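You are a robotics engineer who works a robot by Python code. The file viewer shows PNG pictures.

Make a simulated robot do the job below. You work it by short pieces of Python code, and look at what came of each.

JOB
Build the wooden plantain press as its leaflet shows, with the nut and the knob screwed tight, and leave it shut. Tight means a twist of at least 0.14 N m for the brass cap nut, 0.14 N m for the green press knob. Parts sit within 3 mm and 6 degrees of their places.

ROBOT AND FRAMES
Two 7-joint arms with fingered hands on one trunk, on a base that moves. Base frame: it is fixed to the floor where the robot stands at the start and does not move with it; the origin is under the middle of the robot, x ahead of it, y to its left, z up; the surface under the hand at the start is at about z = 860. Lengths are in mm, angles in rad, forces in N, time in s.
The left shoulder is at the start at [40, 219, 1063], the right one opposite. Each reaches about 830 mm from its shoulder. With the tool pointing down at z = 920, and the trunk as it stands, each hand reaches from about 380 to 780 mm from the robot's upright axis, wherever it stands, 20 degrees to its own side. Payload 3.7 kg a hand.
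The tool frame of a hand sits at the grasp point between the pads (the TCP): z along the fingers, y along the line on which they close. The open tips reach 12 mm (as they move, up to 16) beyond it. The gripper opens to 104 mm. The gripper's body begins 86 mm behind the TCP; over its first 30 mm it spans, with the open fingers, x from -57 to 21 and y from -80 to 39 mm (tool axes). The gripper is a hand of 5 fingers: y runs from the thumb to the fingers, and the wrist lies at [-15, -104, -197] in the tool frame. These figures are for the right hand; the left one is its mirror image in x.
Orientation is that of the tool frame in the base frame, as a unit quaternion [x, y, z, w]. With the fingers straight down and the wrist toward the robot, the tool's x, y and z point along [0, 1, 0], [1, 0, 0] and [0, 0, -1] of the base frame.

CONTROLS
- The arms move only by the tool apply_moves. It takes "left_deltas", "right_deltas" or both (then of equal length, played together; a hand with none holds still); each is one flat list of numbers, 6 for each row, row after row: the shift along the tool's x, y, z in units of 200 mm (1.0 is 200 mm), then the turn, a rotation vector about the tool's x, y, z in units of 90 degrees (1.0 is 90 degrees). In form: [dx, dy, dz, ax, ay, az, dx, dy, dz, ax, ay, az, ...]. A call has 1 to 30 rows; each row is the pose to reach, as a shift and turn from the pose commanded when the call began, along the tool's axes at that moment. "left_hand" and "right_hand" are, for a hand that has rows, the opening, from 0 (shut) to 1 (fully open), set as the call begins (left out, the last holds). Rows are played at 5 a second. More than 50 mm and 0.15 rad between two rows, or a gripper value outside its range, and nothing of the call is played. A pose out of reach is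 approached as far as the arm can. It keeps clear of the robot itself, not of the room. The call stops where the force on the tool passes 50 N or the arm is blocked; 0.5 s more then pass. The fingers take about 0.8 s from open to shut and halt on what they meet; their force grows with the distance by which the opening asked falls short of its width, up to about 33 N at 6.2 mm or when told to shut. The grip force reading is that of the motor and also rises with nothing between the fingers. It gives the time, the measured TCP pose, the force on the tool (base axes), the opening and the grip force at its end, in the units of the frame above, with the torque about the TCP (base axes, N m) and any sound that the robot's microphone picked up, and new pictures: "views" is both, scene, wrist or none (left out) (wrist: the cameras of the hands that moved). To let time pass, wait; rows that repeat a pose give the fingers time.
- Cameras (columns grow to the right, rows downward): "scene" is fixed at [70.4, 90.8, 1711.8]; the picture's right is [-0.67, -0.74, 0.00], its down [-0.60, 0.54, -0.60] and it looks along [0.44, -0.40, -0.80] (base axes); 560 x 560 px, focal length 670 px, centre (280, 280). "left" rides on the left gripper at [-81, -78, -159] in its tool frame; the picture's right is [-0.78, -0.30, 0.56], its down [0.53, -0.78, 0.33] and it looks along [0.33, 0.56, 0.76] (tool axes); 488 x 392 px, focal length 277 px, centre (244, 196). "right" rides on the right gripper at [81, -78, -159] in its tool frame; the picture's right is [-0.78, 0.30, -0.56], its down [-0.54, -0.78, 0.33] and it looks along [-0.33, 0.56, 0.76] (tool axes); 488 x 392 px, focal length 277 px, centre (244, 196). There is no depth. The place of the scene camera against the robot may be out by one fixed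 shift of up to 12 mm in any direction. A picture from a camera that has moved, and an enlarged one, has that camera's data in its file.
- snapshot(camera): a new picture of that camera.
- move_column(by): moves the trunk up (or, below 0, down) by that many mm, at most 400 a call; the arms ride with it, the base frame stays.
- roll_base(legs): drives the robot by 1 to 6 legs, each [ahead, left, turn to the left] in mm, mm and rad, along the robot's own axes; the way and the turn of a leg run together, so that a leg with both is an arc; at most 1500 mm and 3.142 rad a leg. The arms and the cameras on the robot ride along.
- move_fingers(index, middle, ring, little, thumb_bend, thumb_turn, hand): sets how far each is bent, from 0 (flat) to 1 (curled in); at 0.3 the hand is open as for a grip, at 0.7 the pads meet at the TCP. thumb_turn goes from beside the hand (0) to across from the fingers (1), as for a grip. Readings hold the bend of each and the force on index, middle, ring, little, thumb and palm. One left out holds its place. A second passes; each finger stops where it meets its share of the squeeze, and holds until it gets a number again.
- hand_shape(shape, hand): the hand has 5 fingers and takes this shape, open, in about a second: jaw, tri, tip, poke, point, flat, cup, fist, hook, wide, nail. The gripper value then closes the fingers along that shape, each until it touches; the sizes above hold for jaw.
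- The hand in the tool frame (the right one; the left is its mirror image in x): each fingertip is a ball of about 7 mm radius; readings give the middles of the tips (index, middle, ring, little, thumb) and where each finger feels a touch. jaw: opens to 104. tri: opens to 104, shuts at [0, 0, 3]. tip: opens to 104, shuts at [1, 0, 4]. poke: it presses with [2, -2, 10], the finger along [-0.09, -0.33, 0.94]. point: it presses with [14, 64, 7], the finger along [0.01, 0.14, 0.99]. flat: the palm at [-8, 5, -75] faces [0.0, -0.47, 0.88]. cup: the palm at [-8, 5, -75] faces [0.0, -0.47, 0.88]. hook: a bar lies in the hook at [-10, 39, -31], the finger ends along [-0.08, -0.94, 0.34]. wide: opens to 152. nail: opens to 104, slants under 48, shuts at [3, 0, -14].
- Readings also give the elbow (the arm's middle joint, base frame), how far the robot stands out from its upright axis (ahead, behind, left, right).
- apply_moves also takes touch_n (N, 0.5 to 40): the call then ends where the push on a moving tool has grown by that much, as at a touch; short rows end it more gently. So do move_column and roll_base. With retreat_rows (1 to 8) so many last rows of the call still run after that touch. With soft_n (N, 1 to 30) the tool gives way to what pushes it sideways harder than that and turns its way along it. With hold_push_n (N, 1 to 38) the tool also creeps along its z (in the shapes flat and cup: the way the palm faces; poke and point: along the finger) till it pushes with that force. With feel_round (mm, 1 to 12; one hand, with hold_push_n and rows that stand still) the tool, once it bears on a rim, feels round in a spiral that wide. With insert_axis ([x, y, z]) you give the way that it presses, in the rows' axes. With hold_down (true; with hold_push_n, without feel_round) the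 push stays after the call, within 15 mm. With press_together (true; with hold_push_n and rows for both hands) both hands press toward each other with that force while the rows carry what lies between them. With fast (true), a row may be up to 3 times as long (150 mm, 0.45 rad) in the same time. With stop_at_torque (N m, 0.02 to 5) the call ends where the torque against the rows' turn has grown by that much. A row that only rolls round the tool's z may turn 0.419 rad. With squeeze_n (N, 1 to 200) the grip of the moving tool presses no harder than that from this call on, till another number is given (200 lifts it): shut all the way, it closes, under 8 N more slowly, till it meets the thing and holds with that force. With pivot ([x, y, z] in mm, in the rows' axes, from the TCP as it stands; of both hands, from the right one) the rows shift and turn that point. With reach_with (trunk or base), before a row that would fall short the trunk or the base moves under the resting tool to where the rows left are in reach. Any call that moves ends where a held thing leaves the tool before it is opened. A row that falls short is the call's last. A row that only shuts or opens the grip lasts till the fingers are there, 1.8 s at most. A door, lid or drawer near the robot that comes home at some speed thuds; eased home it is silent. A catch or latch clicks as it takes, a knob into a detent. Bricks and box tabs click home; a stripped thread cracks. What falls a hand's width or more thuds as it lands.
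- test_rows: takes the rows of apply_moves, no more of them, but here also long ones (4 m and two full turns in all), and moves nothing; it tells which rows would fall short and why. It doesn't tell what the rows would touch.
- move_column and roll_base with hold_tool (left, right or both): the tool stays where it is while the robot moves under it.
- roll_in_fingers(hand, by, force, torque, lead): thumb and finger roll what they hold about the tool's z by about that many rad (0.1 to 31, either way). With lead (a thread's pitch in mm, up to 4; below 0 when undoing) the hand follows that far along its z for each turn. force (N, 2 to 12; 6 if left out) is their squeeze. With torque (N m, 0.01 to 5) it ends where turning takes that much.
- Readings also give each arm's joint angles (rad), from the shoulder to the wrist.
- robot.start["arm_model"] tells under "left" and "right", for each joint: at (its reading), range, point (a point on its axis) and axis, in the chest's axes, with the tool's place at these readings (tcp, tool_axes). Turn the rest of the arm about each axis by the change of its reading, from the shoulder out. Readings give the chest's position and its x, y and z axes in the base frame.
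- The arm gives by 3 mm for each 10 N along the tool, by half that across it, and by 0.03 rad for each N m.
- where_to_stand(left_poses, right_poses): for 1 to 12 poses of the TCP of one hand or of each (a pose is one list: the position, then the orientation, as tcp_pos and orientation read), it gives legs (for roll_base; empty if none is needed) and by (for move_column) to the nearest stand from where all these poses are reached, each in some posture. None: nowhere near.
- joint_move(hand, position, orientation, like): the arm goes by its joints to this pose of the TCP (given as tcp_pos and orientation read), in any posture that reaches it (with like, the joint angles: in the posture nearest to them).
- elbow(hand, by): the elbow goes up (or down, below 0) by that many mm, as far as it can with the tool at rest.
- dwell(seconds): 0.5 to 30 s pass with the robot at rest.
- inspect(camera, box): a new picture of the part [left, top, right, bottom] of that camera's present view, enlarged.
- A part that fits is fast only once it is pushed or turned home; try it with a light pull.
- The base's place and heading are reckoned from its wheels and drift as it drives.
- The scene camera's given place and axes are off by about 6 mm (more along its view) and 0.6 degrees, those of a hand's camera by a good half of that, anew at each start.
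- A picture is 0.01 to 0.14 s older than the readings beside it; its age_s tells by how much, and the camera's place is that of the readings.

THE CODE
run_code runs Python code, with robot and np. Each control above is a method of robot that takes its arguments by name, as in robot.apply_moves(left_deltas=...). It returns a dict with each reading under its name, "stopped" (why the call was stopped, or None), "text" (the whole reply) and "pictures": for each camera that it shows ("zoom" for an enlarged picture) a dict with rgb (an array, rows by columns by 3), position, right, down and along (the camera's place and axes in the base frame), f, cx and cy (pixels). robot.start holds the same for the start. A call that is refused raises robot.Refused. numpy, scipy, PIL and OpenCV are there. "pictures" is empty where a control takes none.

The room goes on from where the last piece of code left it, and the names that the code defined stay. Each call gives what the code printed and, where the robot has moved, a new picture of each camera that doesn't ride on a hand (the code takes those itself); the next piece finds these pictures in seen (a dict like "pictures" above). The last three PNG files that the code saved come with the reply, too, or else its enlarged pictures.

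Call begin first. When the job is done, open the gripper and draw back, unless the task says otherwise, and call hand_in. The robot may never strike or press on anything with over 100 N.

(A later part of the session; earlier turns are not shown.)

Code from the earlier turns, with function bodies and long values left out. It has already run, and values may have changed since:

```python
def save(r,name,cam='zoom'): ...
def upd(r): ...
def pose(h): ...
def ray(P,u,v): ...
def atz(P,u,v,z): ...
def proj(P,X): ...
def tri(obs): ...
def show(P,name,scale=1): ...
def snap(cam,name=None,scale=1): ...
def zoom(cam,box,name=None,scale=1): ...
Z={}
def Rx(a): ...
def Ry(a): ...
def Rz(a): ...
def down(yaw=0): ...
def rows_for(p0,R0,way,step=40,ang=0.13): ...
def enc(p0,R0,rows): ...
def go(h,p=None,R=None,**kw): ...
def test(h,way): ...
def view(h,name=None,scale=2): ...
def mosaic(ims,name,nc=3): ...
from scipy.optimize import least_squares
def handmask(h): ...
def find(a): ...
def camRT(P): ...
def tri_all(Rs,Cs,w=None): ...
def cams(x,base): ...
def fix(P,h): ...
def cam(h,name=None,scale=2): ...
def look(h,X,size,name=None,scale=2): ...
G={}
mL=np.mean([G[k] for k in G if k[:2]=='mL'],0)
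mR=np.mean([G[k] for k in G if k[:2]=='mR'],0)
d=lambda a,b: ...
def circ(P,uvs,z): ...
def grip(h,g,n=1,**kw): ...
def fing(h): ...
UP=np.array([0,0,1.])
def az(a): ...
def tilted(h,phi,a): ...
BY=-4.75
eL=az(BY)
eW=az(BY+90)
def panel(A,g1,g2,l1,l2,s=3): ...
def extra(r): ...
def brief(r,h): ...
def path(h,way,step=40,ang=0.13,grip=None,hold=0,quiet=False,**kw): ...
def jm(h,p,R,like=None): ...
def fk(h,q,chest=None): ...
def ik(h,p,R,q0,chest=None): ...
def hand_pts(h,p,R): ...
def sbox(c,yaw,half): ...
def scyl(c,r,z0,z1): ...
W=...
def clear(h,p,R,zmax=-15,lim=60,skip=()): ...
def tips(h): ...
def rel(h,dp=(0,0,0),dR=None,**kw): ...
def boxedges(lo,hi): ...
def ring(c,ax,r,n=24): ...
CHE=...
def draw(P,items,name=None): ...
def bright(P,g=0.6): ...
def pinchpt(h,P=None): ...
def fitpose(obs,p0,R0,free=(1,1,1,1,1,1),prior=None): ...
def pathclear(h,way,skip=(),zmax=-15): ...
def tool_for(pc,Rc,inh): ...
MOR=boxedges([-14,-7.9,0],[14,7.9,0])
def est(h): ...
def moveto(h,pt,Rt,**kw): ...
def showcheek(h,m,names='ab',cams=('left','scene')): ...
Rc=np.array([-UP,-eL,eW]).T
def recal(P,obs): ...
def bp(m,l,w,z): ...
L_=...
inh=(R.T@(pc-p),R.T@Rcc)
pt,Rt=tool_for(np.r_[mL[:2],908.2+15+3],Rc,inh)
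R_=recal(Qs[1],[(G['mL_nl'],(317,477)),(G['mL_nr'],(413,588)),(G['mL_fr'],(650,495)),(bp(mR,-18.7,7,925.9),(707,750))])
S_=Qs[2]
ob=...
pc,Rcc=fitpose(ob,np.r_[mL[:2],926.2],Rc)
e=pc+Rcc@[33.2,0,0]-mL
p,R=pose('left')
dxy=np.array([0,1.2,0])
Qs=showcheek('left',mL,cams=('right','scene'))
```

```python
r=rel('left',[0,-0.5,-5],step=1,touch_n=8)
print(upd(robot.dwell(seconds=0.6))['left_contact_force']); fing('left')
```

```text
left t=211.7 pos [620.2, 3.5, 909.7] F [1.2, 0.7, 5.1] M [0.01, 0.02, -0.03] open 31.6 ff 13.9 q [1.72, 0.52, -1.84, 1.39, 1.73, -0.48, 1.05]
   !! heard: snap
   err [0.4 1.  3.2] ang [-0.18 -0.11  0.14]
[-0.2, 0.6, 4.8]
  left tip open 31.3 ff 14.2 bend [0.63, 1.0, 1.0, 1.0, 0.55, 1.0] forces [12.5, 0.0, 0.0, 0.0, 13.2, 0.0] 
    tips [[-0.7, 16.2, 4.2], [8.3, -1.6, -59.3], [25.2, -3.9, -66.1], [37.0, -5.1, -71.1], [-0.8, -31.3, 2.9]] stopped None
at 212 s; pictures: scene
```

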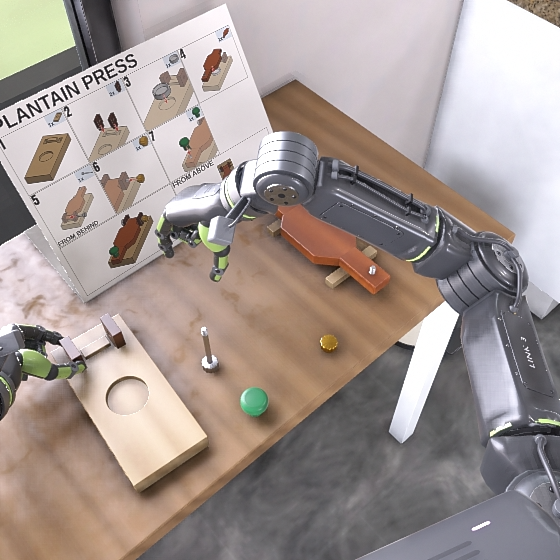

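```python
rel('left',[0,0,1.5],step=1.5)
grip('left',0.6,4)
p,R=pose('left')
path('left',[(p+[0,10,30],R),(p+[0,40,110],R)],step=15)
go('left',[500,200,1060],down(0))
W['chL']=sbox([*mL[:2],908],BY,[19,7,18])
go('right',[560,-420,1030],down(0))
upd(robot.hand_shape(shape='tri',hand='right'))
cup=np.array([620,-534.6,877.]); Ru=down(-15)
clear('right',cup,Ru,skip=['cup'])
go('right',cup+[0,0,110],Ru,grip=0.78)
moveto('right',cup+[0,0,40],Ru,step=20,hold=1); fing('right')
CUP=ring([0,0,0],UP,28.6)+ring([0,0,-17],UP,28.6)
Q=look('right',cup,170); draw(Q,[(CUP,cup,np.eye(3))],'a.png')
Qs=look('scene',[610,-30,905],140); draw(Qs,[(CHE[:12],np.r_[mR[:2],908.2],Rc),(CHE[:12],np.r_[mL[:2],908.2],Rc)],'b.png')
```

```text
left t=212.7 pos [620.0, 3.9, 909.6] F [-0.7, 0.8, 3.3] M [0.01, 0.04, 0.04] open 31.2 ff 13.8 q [1.72, 0.52, -1.84, 1.39, 1.73, -0.48, 1.05]
   err [-0.1  0.  -1.3] ang [ 0.08  0.07 -0.03]
  left tip open 66.2 ff 0.2 bend [0.45, 0.93, 0.95, 0.97, 0.45, 1.0] forces [0.1, 0.1, 0.1, 0.1, 0.1, 0.0] 
    tips [[0.0, 39.2, 4.1], [9.0, -3.7, -47.3], [24.3, -6.9, -56.3], [37.5, -7.7, -63.1], [-0.1, -38.7, 3.2]] stopped None
left t=216.8 pos [619.7, 44.9, 1018.7] F [-0.6, -0.1, -1.0] M [-0.01, 0.02, 0.0] open 66.2 ff 0.0 q [1.85, 0.6, -1.7, 1.36, 1.89, -0.73, 0.92]
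   err [-0.8  1.  -0.1] ang [0. 0. 0.]
left t=218.9 pos [499.3, 198.7, 1059.0] F [-0.9, -0.4, -0.1] M [0.02, -0.01, -0.01] open 66.2 ff 0.0 q [2.35, 0.82, -1.92, 1.82, 1.6, -1.31, 0.98]
   err [-0.7 -1.3 -1. ] ang [ 0.    0.16 -0.24]
right t=220.9 pos [560.8, -421.5, 1030.7] F [0.1, -0.2, 0.5] M [-0.02, -0.02, 0.02] open 57.9 ff 0.0 q [1.52, 1.03, -0.89, 1.37, 1.23, -1.56, 0.22]
   err [ 0.8 -1.5  0.7] ang [ 0.16 -0.16  0.  ]
  clear {'table': (33, [-14, -36, -16]), 'lever': (44, [14, -36, -22]), 'leaflet': (58, [16, 40, -46])}
right t=223.2 pos [619.1, -535.9, 984.8] F [-0.1, -0.3, 0.3] M [-0.01, -0.01, -0.01] open 87.4 ff 0.0 q [1.56, 0.89, -0.92, 0.82, 1.05, -1.38, 0.07]
   err [-0.9 -1.3 -2.2] ang [-0.05  0.25  0.3 ]
right t=224.8 pos [619.4, -534.3, 916.4] F [0.4, -0.5, 0.5] M [0.02, -0.01, -0.01] open 80.0 ff 0.1 q [1.38, 0.95, -0.94, 0.93, 1.09, -1.24, 0.15]
   err [-1.2  0.3  0.7] ang [ 0.25 -0.29 -0.33]
  right tri open 80.0 ff 0.1 bend [0.35, 0.43, 0.96, 0.97, 0.41, 0.99] forces [0.0, 0.0, 0.1, 0.0, 0.0, 0.0] 
    tips [[7.8, 50.6, 4.9], [-9.0, 42.3, 4.7], [-25.1, -7.2, -56.9], [-36.2, -7.6, -62.4], [-0.2, -39.0, 4.2]] stopped None
at 225 s; pictures: scene, a.png, b.png
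```

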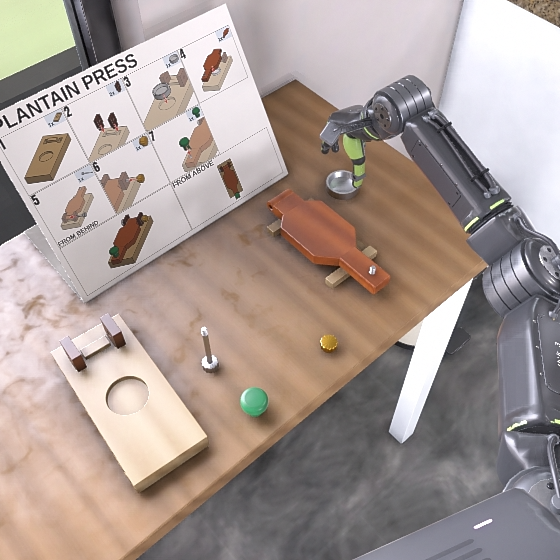

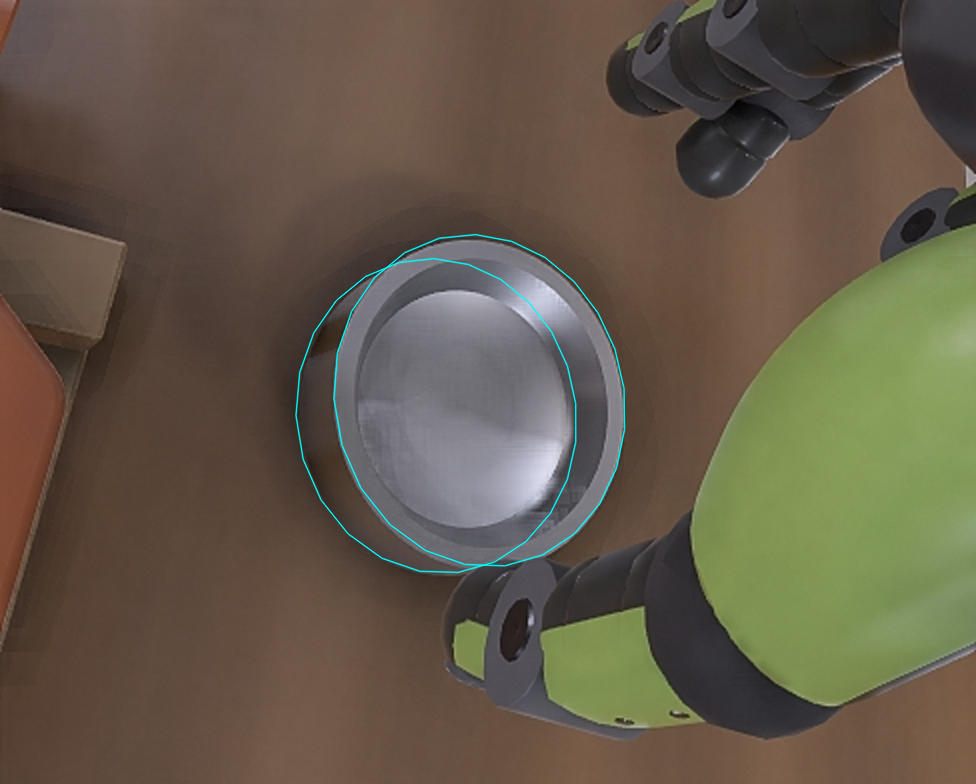

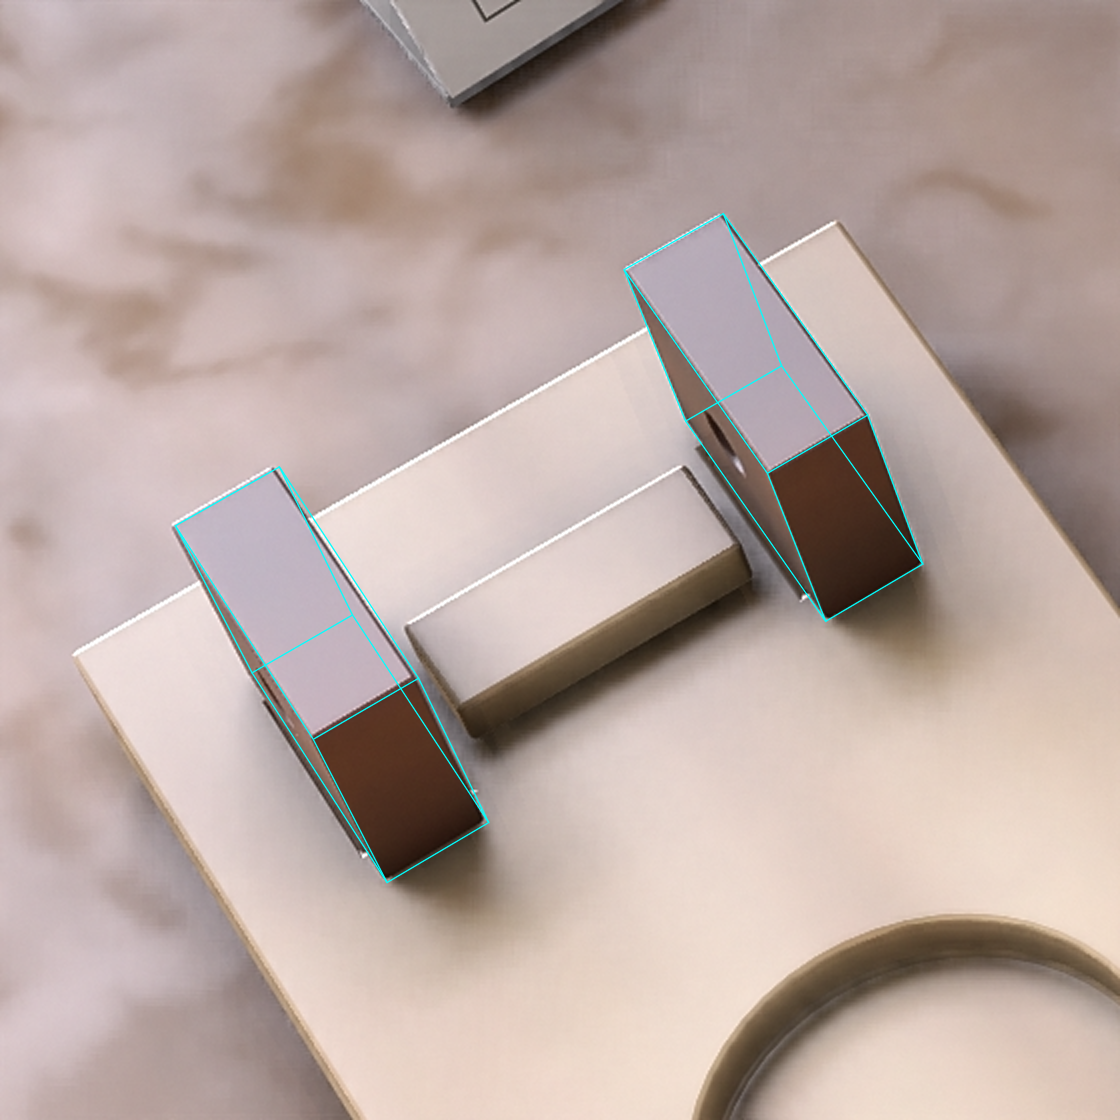

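```python
grip('right',0.85,5)
moveto('right',cup+[-0.5,0,-1.2],Ru,step=8,touch_n=3)
pe,Re=est('right'); print(pe,tips('right')[[0,1,4]])
if abs(pe[2]-875.8)>1: moveto('right',cup+[-0.5,0,-1.2],Ru,step=3,touch_n=3); print(est('right')[0])
grip('right',0.0,7,squeeze_n=10)
pe,Re=est('right'); inh=(Re.T@(cup-pe),Re.T); print(inh[0])
rel('right',[0,0,30],step=8); fing('right')
Q=look('right',pose('right')[0],150); draw(Q,[(CUP,Q['tp2']+Q['tR2']@inh[0],Q['tR2']@inh[1])],'a.png')
```

```text
right tri open 90.0 ff 0.1 bend [0.36, 0.36, 0.95, 0.96, 0.37, 0.98] forces [0.0, 0.0, 0.0, 0.0, 0.0, 0.1] 
    tips [[9.3, 47.3, 6.6], [-9.0, 50.8, 3.8], [-24.8, -6.8, -55.5], [-35.8, -7.1, -62.0], [0.4, -52.2, 3.0]] stopped None
right t=228.8 pos [620.2, -535.1, 875.0] F [-0.5, 0.5, 0.1] M [-0.04, -0.02, 0.0] open 90.0 ff 0.0 q [1.29, 0.96, -0.93, 0.94, 1.1, -1.16, 0.15]
   err [-0.3 -0.8 -0.9] ang [-0.12  0.39  0.25]
[ 619.298 -534.744  874.874] [[ 668.266 -538.199  868.119]
 [ 666.995 -556.78   870.965]
 [ 569.815 -521.391  872.273]]
  right tri open 60.0 ff 10.1 bend [0.39, 0.5, 1.0, 1.0, 0.51, 1.0] forces [0.0, 7.7, 0.0, 0.0, 7.4, 0.0] 
    tips [[9.2, 46.4, 6.7], [-9.4, 34.3, 4.5], [-25.0, -6.8, -66.0], [-36.5, -5.8, -70.1], [1.8, -31.0, 3.1]] stopped None
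[ 0.485  0.874 -1.886]
right t=233.2 pos [620.0, -535.3, 906.3] F [0.5, -0.3, -0.4] M [0.0, -0.01, 0.03] open 59.9 ff 9.4 q [1.36, 0.95, -0.92, 0.92, 1.08, -1.22, 0.13]
   err [ 0.1 -0.1  1. ] ang [0. 0. 0.]
  right tri open 59.9 ff 9.4 bend [0.39, 0.49, 1.0, 1.0, 0.51, 1.0] forces [0.1, 7.7, 0.1, 0.1, 7.4, 0.0] 
    tips [[9.2, 46.4, 6.7], [-9.4, 34.3, 4.5], [-24.5, -4.8, -65.6], [-36.5, -5.8, -70.1], [1.8, -31.0, 3.1]] stopped None
at 233 s; pictures: scene, a.png
```

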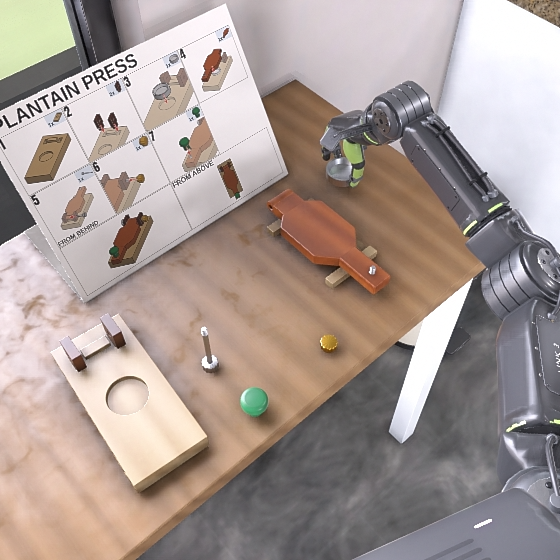

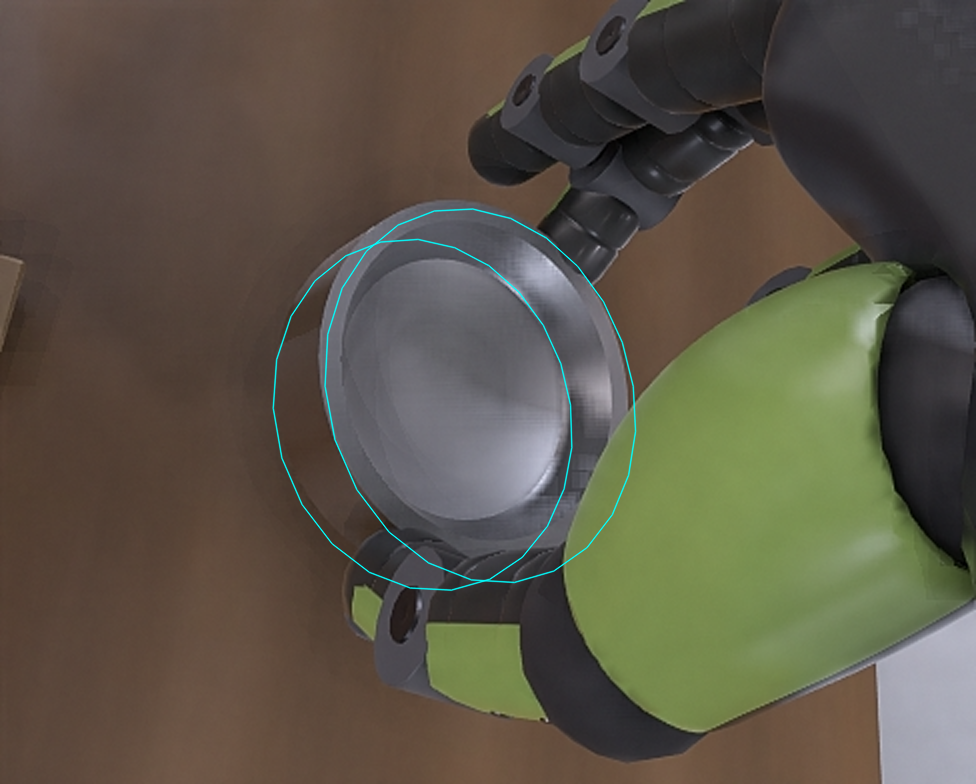

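```python
rel('right',[0,0,-24],step=8)
rel('right',[0,0,-9],step=2,touch_n=2.5)
grip('right',0.8,4)
rel('right',[0,0,25],step=8)
grip('right',1.0,4); grip('right',0.76,5)
Q=look('right',cup,150); draw(Q,[(CUP,cup,np.eye(3))],'a.png'); Z['Rcup']=Q
```

```text
right t=234.2 pos [619.9, -534.2, 879.0] F [0.2, -0.8, 0.0] M [-0.01, -0.04, -0.02] open 59.9 ff 9.6 q [1.29, 0.96, -0.92, 0.94, 1.09, -1.18, 0.15]
   err [-0.1  1.1 -3.3] ang [0. 0. 0.]
right t=235.8 pos [620.5, -535.3, 876.0] F [0.0, 0.3, 0.7] M [0.01, -0.01, 0.01] open 60.2 ff 9.7 q [1.28, 0.96, -0.91, 0.94, 1.09, -1.16, 0.15]
   !! stopped in row 5 (right hand): the force on the tool changed by as much as was asked; the commanded pose now lies on the row's line, as far along as the tool got
   err [ 0.6 -1.1  6. ] ang [0. 0. 0.]
  right tri open 83.7 ff 0.1 bend [0.38, 0.38, 0.95, 0.97, 0.38, 0.98] forces [0.0, 0.1, 0.1, 0.0, 0.0, 0.0] 
    tips [[8.7, 49.2, 4.2], [-9.1, 49.1, 4.9], [-24.8, -7.3, -55.5], [-35.6, -7.9, -63.4], [0.0, -50.3, 3.0]] stopped None
right t=238.7 pos [619.4, -532.8, 901.1] F [-0.3, -0.1, 0.1] M [0.01, 0.0, -0.03] open 83.7 ff 0.0 q [1.34, 0.95, -0.91, 0.94, 1.08, -1.22, 0.14]
   err [-0.9  2.6  0.3] ang [ 0.09  0.07 -0.  ]
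  right tri open 97.1 ff 0.1 bend [0.31, 0.3, 0.95, 0.97, 0.34, 0.97] forces [0.0, 0.1, 0.0, 0.0, 0.0, 0.0] 
    tips [[8.2, 57.7, 3.0], [-8.9, 58.9, 4.3], [-24.8, -7.3, -55.5], [-36.7, -7.9, -62.6], [0.0, -58.7, 1.9]] stopped None
  right tri open 77.6 ff 0.1 bend [0.4, 0.39, 0.95, 0.97, 0.41, 0.99] forces [0.0, 0.0, 0.1, 0.0, 0.0, 0.0] 
    tips [[9.3, 46.5, 3.9], [-8.7, 46.6, 3.8], [-24.8, -7.3, -55.5], [-36.7, -7.9, -62.6], [0.5, -48.0, 3.0]] stopped None
at 246 s; pictures: scene, a.png
```

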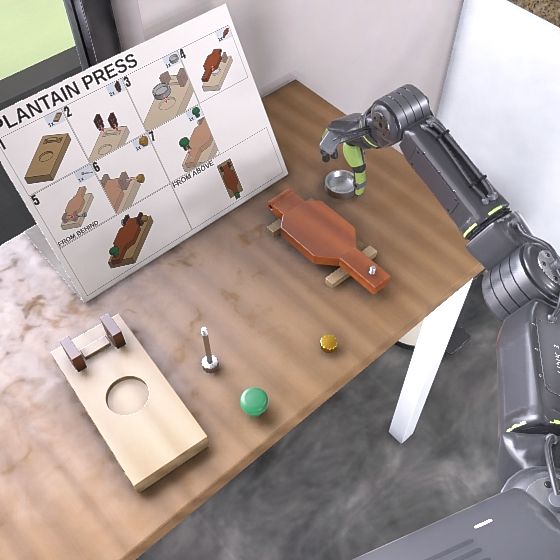

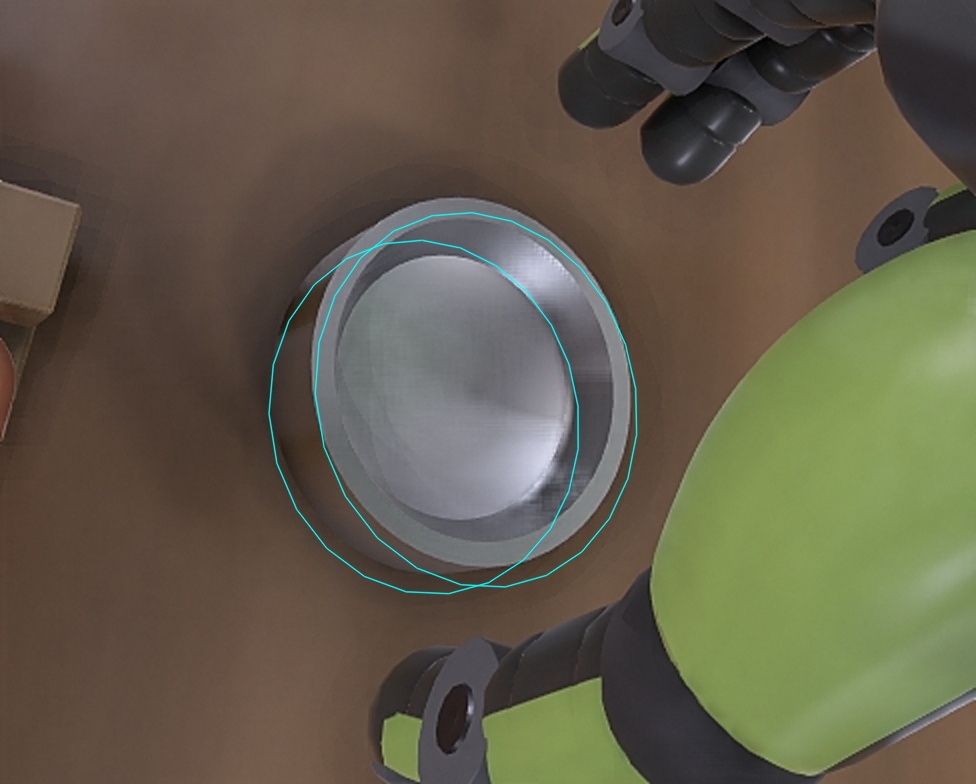

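```python
c,dm,res=circ(Z['Rcup'],[(312,360),(460,197),(630,410),(490,567),(370,235),(570,250),(590,525),(370,510)],877); print(c,dm,res)
cup=np.r_[c,877]
moveto('right',cup+[0,0,-0.3],Ru,step=6,touch_n=3)
pe,Re=est('right'); print(pe,tips('right')[[0,1,4]])
if np.linalg.norm(pe-cup-[0,0,-.3])>1.3: moveto('right',cup+[0,0,-0.3],Ru,step=3,touch_n=3); print(est('right')[0])
grip('right',0.0,7,squeeze_n=12)
pe,Re=est('right'); inh=(Re.T@(cup-pe),Re.T); print(inh[0])
rel('right',[0,0,16],step=8); fing('right')
Q=look('right',pose('right')[0],150); draw(Q,[(CUP,Q['tp2']+Q['tR2']@inh[0],Q['tR2']@inh[1])],'a.png')
```

```text
[ 622.302 -533.581] 56.536166608736345 [ 0.3  0.4 -0.3 -0.1 -0.3 -0.2  0.5 -0.3]
right t=247.6 pos [623.4, -532.7, 875.9] F [0.5, -0.2, 0.8] M [0.0, 0.03, 0.03] open 77.6 ff 0.1 q [1.28, 0.95, -0.9, 0.94, 1.07, -1.16, 0.16]
   err [ 0.8 -0.  -0.8] ang [-0.05 -0.3  -0.32]
[ 623.209 -533.529  875.905] [[ 670.728 -535.982  872.268]
 [ 666.082 -553.372  872.355]
 [ 577.245 -519.574  872.631]]
  right tri open 49.4 ff 12.0 bend [0.51, 0.51, 1.0, 1.0, 0.5, 1.0] forces [6.0, 5.6, 0.0, 0.0, 11.4, 0.0] 
    tips [[9.7, 32.5, 4.1], [-9.6, 31.1, 4.1], [-25.7, -6.1, -62.9], [-36.6, -5.5, -70.6], [-0.3, -31.9, 2.1]] stopped None
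[-0.32  -0.975 -0.675]
right t=250.8 pos [623.3, -535.2, 892.2] F [-0.2, -0.4, -1.6] M [-0.01, -0.02, 0.01] open 49.4 ff 12.2 q [1.31, 0.95, -0.9, 0.93, 1.07, -1.19, 0.15]
   err [-0.2 -2.5 -0.1] ang [-0.07  0.09  0.07]
  right tri open 49.4 ff 12.2 bend [0.51, 0.51, 1.0, 1.0, 0.5, 1.0] forces [6.0, 5.6, 0.0, 0.0, 11.5, 0.1] 
    tips [[9.7, 32.5, 4.1], [-9.6, 31.1, 4.1], [-25.0, -3.7, -66.6], [-36.4, -4.8, -71.4], [-0.3, -31.9, 2.1]] stopped None
at 251 s; pictures: scene, a.png
```

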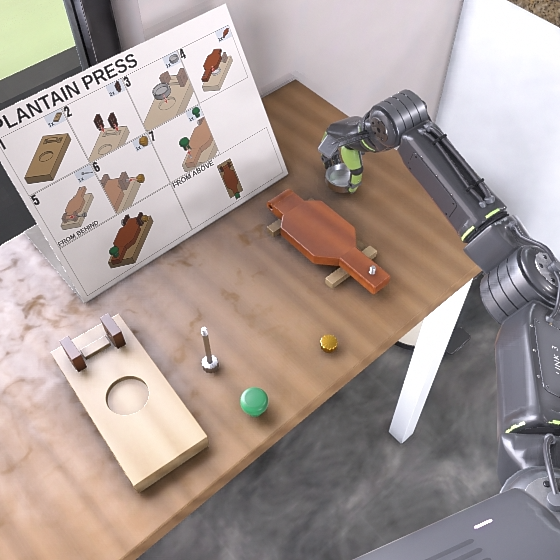

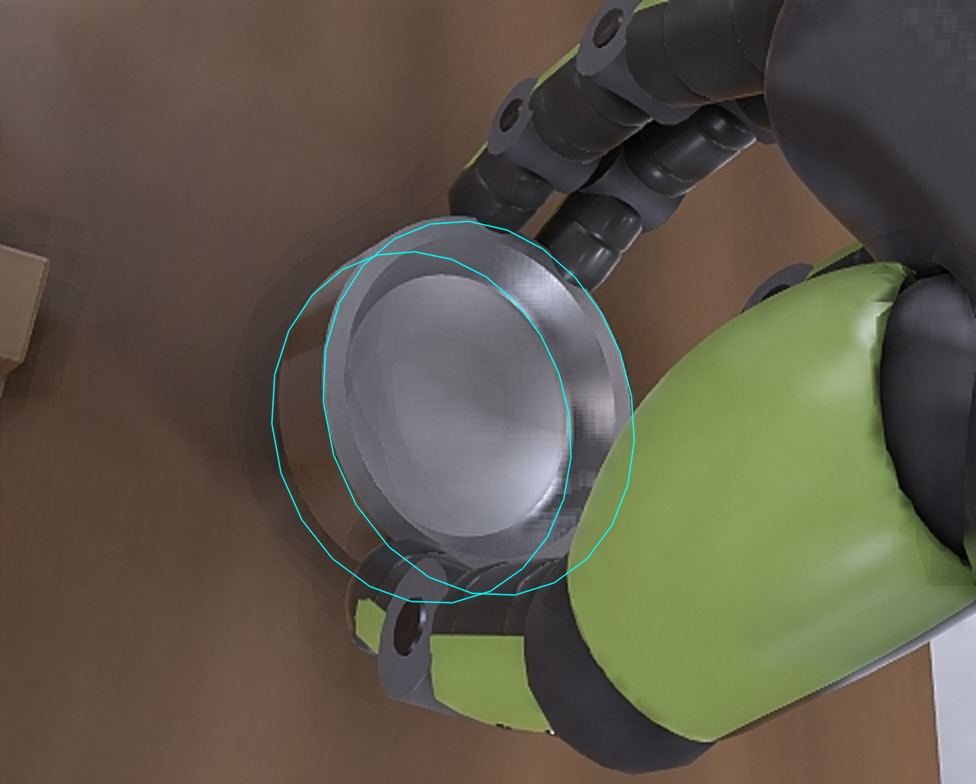

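```python
W.pop('cup'); rec=np.array([520.5,-23.1,890.])
Ru2=down(25)
way=[(np.array([600,-520,1030]),Ru),([540,-250,1040],down(10)),(rec+[0,0,150],Ru2),(rec+[0,0,17+22],Ru2)]
test('right',way); pathclear('right',way); clear('right',rec+[0,0,12],Ru2)
path('right',way[:3],step=35); moveto('right',way[3][0],Ru2,step=20,hold=1); fing('right')
Qs=[look(c,rec+[0,0,15],140) for c in ('right','scene')]
p,R=Qs[0]['tp2'],Qs[0]['tR2']; print(p+R@inh[0])
REC=ring([0,0,0],UP,30.05,48)
for Q,n in zip(Qs,'ab'): draw(Q,[(CUP,p+R@inh[0],R@inh[1]),(REC,rec,np.eye(3),(255,0,0))],n+'.png')
```

```text
every row is in reach
right fingertips at the last pose, as now bent (base frame): [[545.0, 0.0, 925.0], [552.0, -17.0, 925.0], [527.0, -46.0, 995.0], [531.0, -58.0, 1000.0], [491.0, -36.0, 926.0]]
  pathclear {'base': 55, 'lever': 54, 'leaflet': 58, 'chR': 42, 'chL': 41}
  clear {'table': (58, [-14, -36, -16]), 'base': (28, [-14, -36, -16]), 'block': (48, [-26, 34, -24]), 'chR': (26, [-40, 30, -30]), 'chL': (32, [-2, 44, -28])}
right t=255.9 pos [516.8, -21.6, 1039.7] F [0.1, 0.5, 0.0] M [0.01, -0.02, -0.04] open 49.3 ff 12.2 q [1.61, 0.35, -1.02, 1.63, 1.16, -1.66, 0.7]
   err [-3.7  1.5 -0.3] ang [-0.12 -0.19  0.07]
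right t=258.1 pos [523.4, -21.4, 928.3] F [0.0, -0.8, 0.5] M [0.01, -0.01, 0.02] open 49.3 ff 12.4 q [1.38, 0.42, -1.1, 1.76, 1.0, -1.52, 0.75]
   err [ 3.3  1.3 -0.1] ang [ 0.18 -0.04 -0.03]
  right tri open 49.3 ff 12.4 bend [0.51, 0.51, 1.0, 1.0, 0.5, 1.0] forces [5.8, 5.5, 0.0, 0.0, 11.1, 0.0] 
    tips [[9.7, 32.5, 4.1], [-9.6, 31.1, 4.1], [-25.0, -3.7, -66.6], [-36.4, -4.8, -71.4], [-0.3, -31.9, 2.1]] stopped None
[521.64  -22.41  929.347]
at 258 s; pictures: scene, a.png, b.png
```

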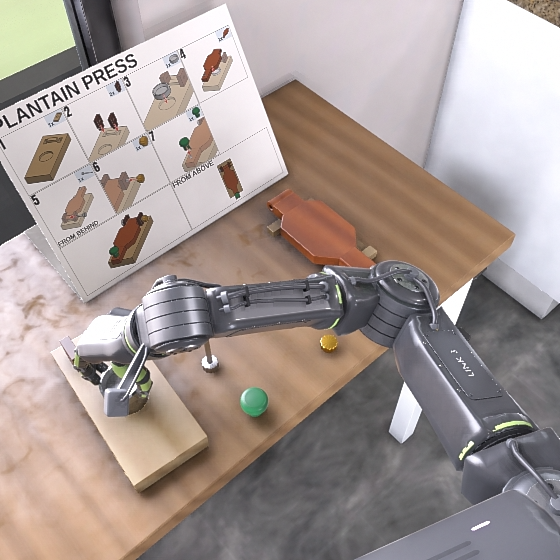

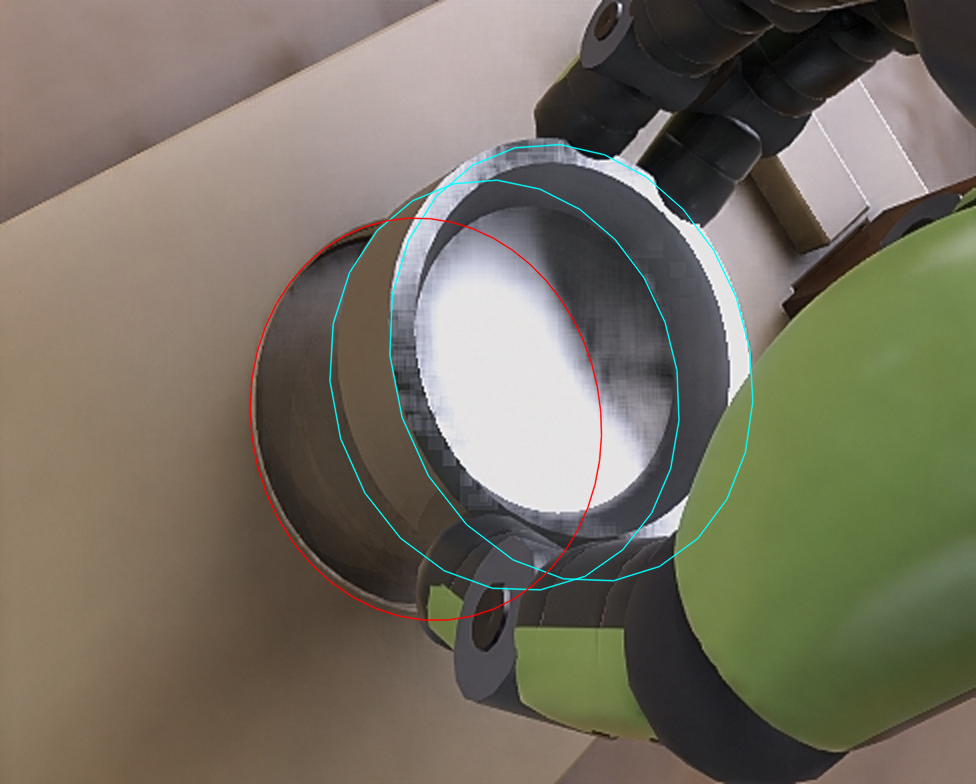

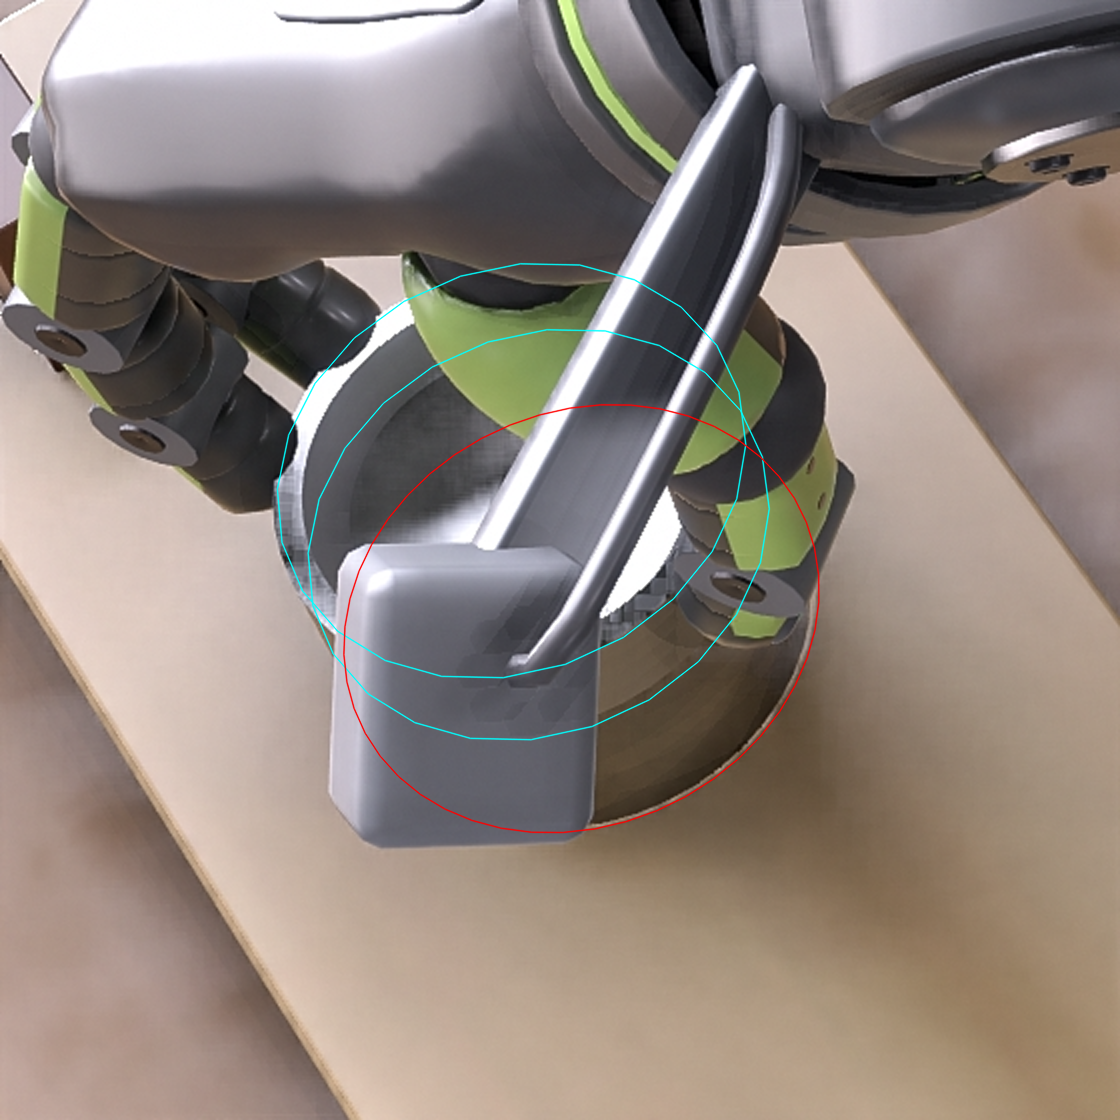

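```python
inh=(inh[0]+[0,1.0,0],inh[1])
way=[([560,190,1000],down(-20))]
path('left',way)
pt=rec+[0,0,17+3]-Ru2@inh[0]
moveto('right',pt,Ru2,step=6,touch_n=3)
Qs=[look(c,rec+[0,0,10],110) for c in ('right','left','scene')]
p,R=Qs[0]['tp2'],Qs[0]['tR2']; print(p+R@inh[0])
for Q,n in zip(Qs,'abc'): draw(Q,[(CUP,p+R@inh[0],R@inh[1]),(REC,rec,np.eye(3),(255,0,0))],n+'.png')
```

```text
left t=259.3 pos [557.2, 191.7, 1002.6] F [0.5, 0.3, -0.4] M [-0.04, 0.0, -0.02] open 66.2 ff 0.0 q [2.12, 0.8, -1.89, 1.65, 1.64, -1.05, 0.52]
   err [-2.8  1.7  2.6] ang [-0.22 -0.29  0.21]
right t=260.5 pos [519.8, -22.0, 907.0] F [0.1, 0.8, -0.3] M [0.0, 0.03, 0.0] open 49.3 ff 11.8 q [1.34, 0.43, -1.12, 1.77, 0.97, -1.49, 0.76]
   err [-0.9  0.5 -2.2] ang [-0.08  0.51  0.04]
[520.117 -23.011 908.244]
at 260 s; pictures: scene, a.png, b.png, c.png
```

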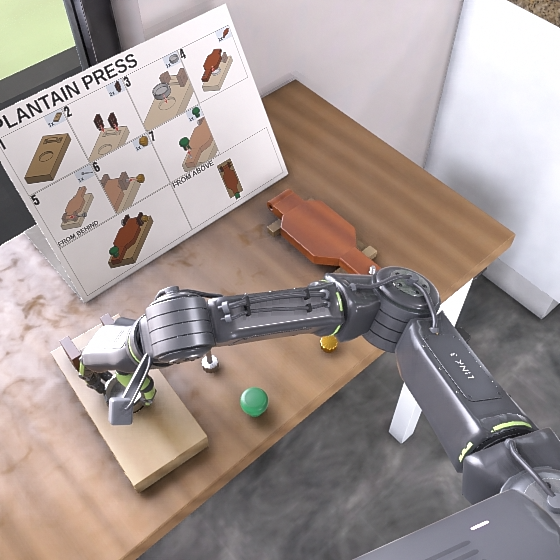

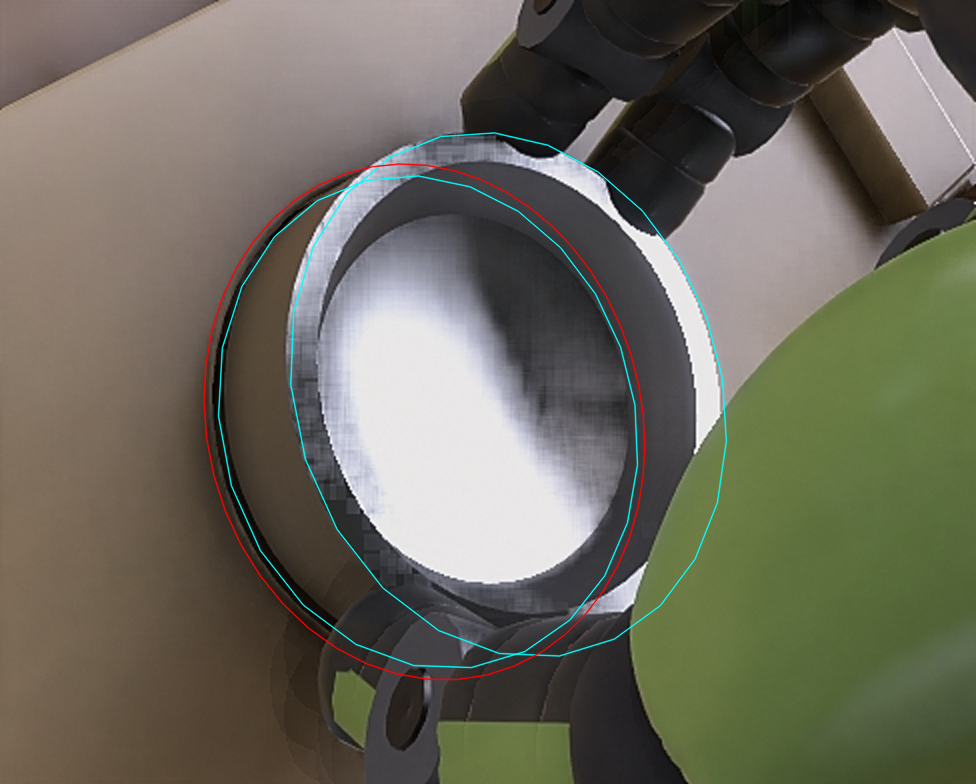

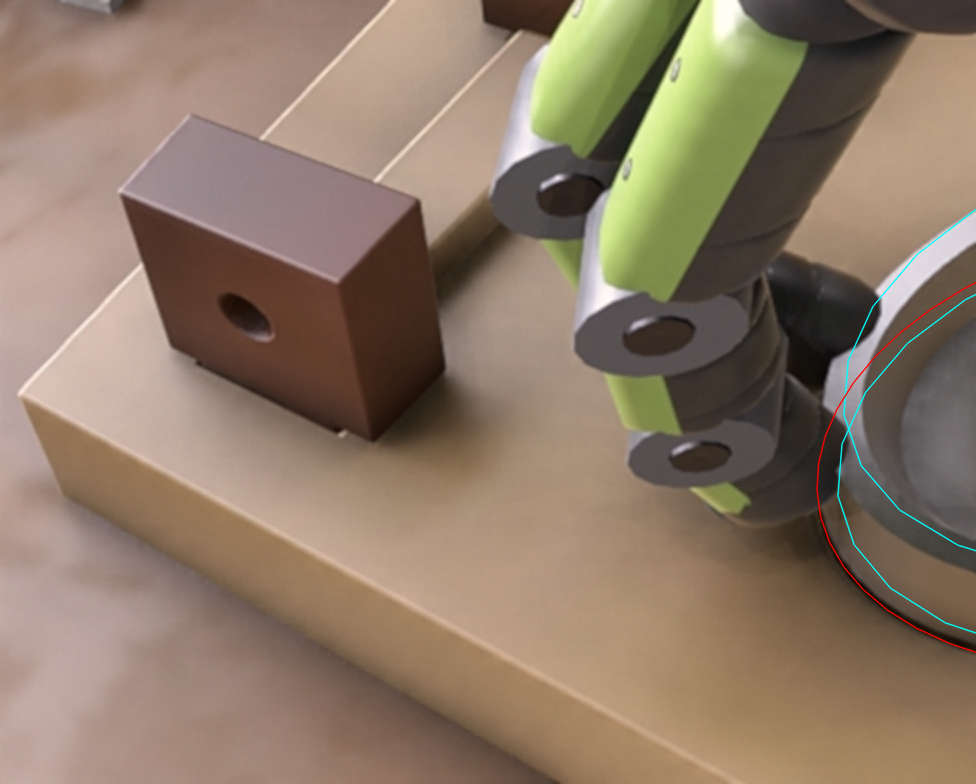

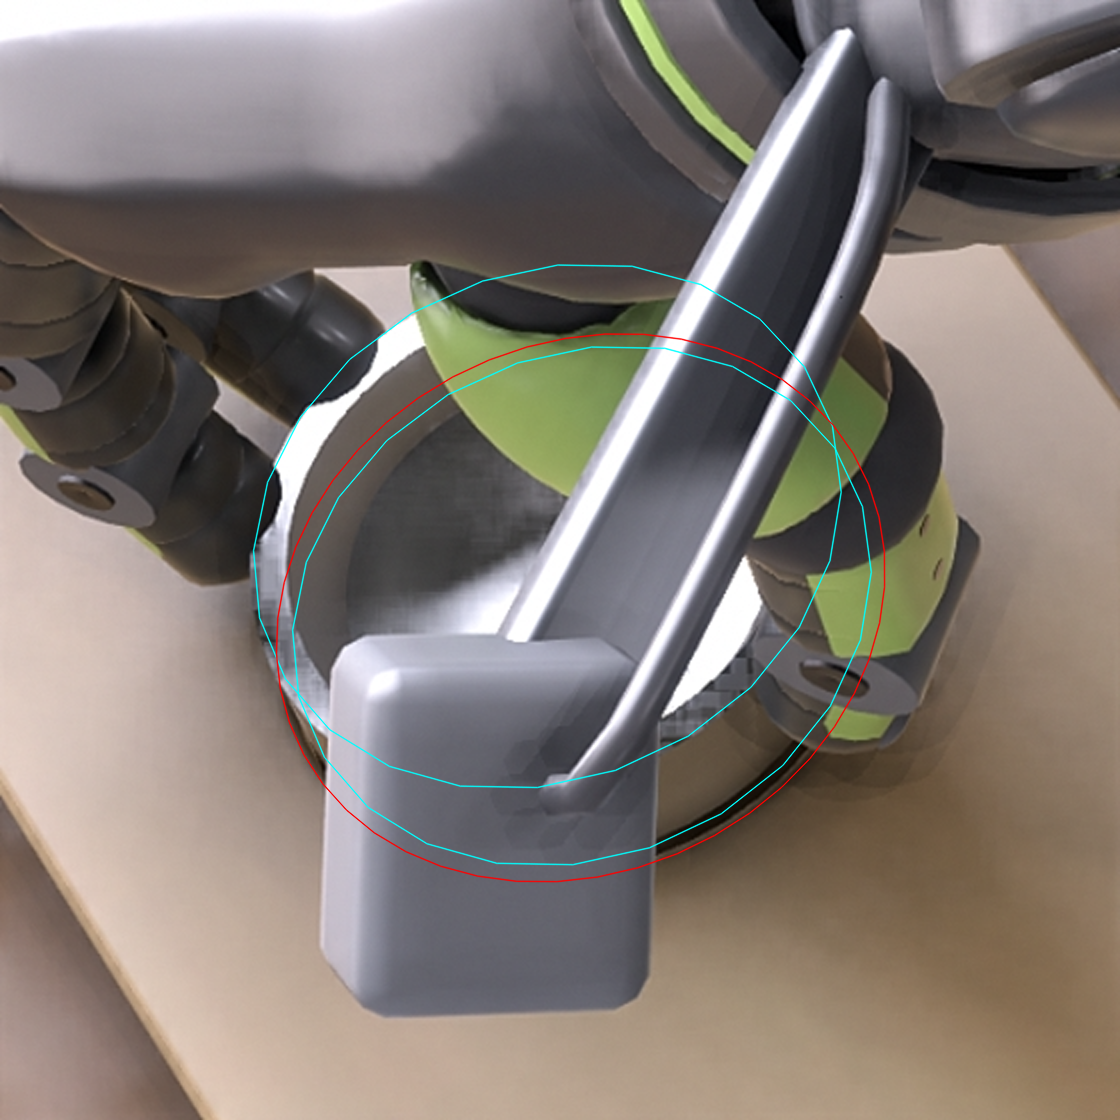

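```python
rel('right',[0.2,0,-12],step=1.5,touch_n=3); fing('right')
Qs=[look(c,rec+[0,0,10],110) for c in ('right','scene')]
p,R=Qs[0]['tp2'],Qs[0]['tR2']; print(p+R@inh[0],tips('right')[[0,1,4]])
for Q,n in zip(Qs,'abc'): draw(Q,[(CUP[:24],p+R@inh[0],R@inh[1]),(REC,rec,np.eye(3),(255,0,0))],n+'.png')
```

```text
right t=262.3 pos [521.3, -23.6, 902.9] F [-1.7, 1.2, 1.3] M [0.0, -0.02, -0.01] open 48.8 ff 12.6 q [1.33, 0.44, -1.13, 1.77, 0.96, -1.48, 0.76]
   !! stopped in row 7 (right hand): the force on the tool changed by as much as was asked; the commanded pose now lies on the row's line, as far along as the tool got
   err [ 1.3 -1.6  7.9] ang [ 0.19 -0.12 -0.1 ]
  right tri open 48.8 ff 12.6 bend [0.51, 0.51, 1.0, 1.0, 0.5, 1.0] forces [6.4, 5.5, 0.1, 0.1, 11.6, 0.1] 
    tips [[9.7, 32.5, 4.1], [-9.6, 31.1, 4.1], [-25.0, -3.7, -66.6], [-36.4, -4.8, -71.4], [0.4, -33.7, 3.3]] stopped stopped in row 7 (right hand): the force on the tool changed by as much as was asked; the commanded pose now lies on the row's line, as far along as the tool got
[521.754 -23.134 903.347] [[546.666  -1.108 898.679]
 [553.525 -19.202 898.609]
 [490.546 -37.426 899.767]]
at 262 s; pictures: scene, a.png, b.png
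```

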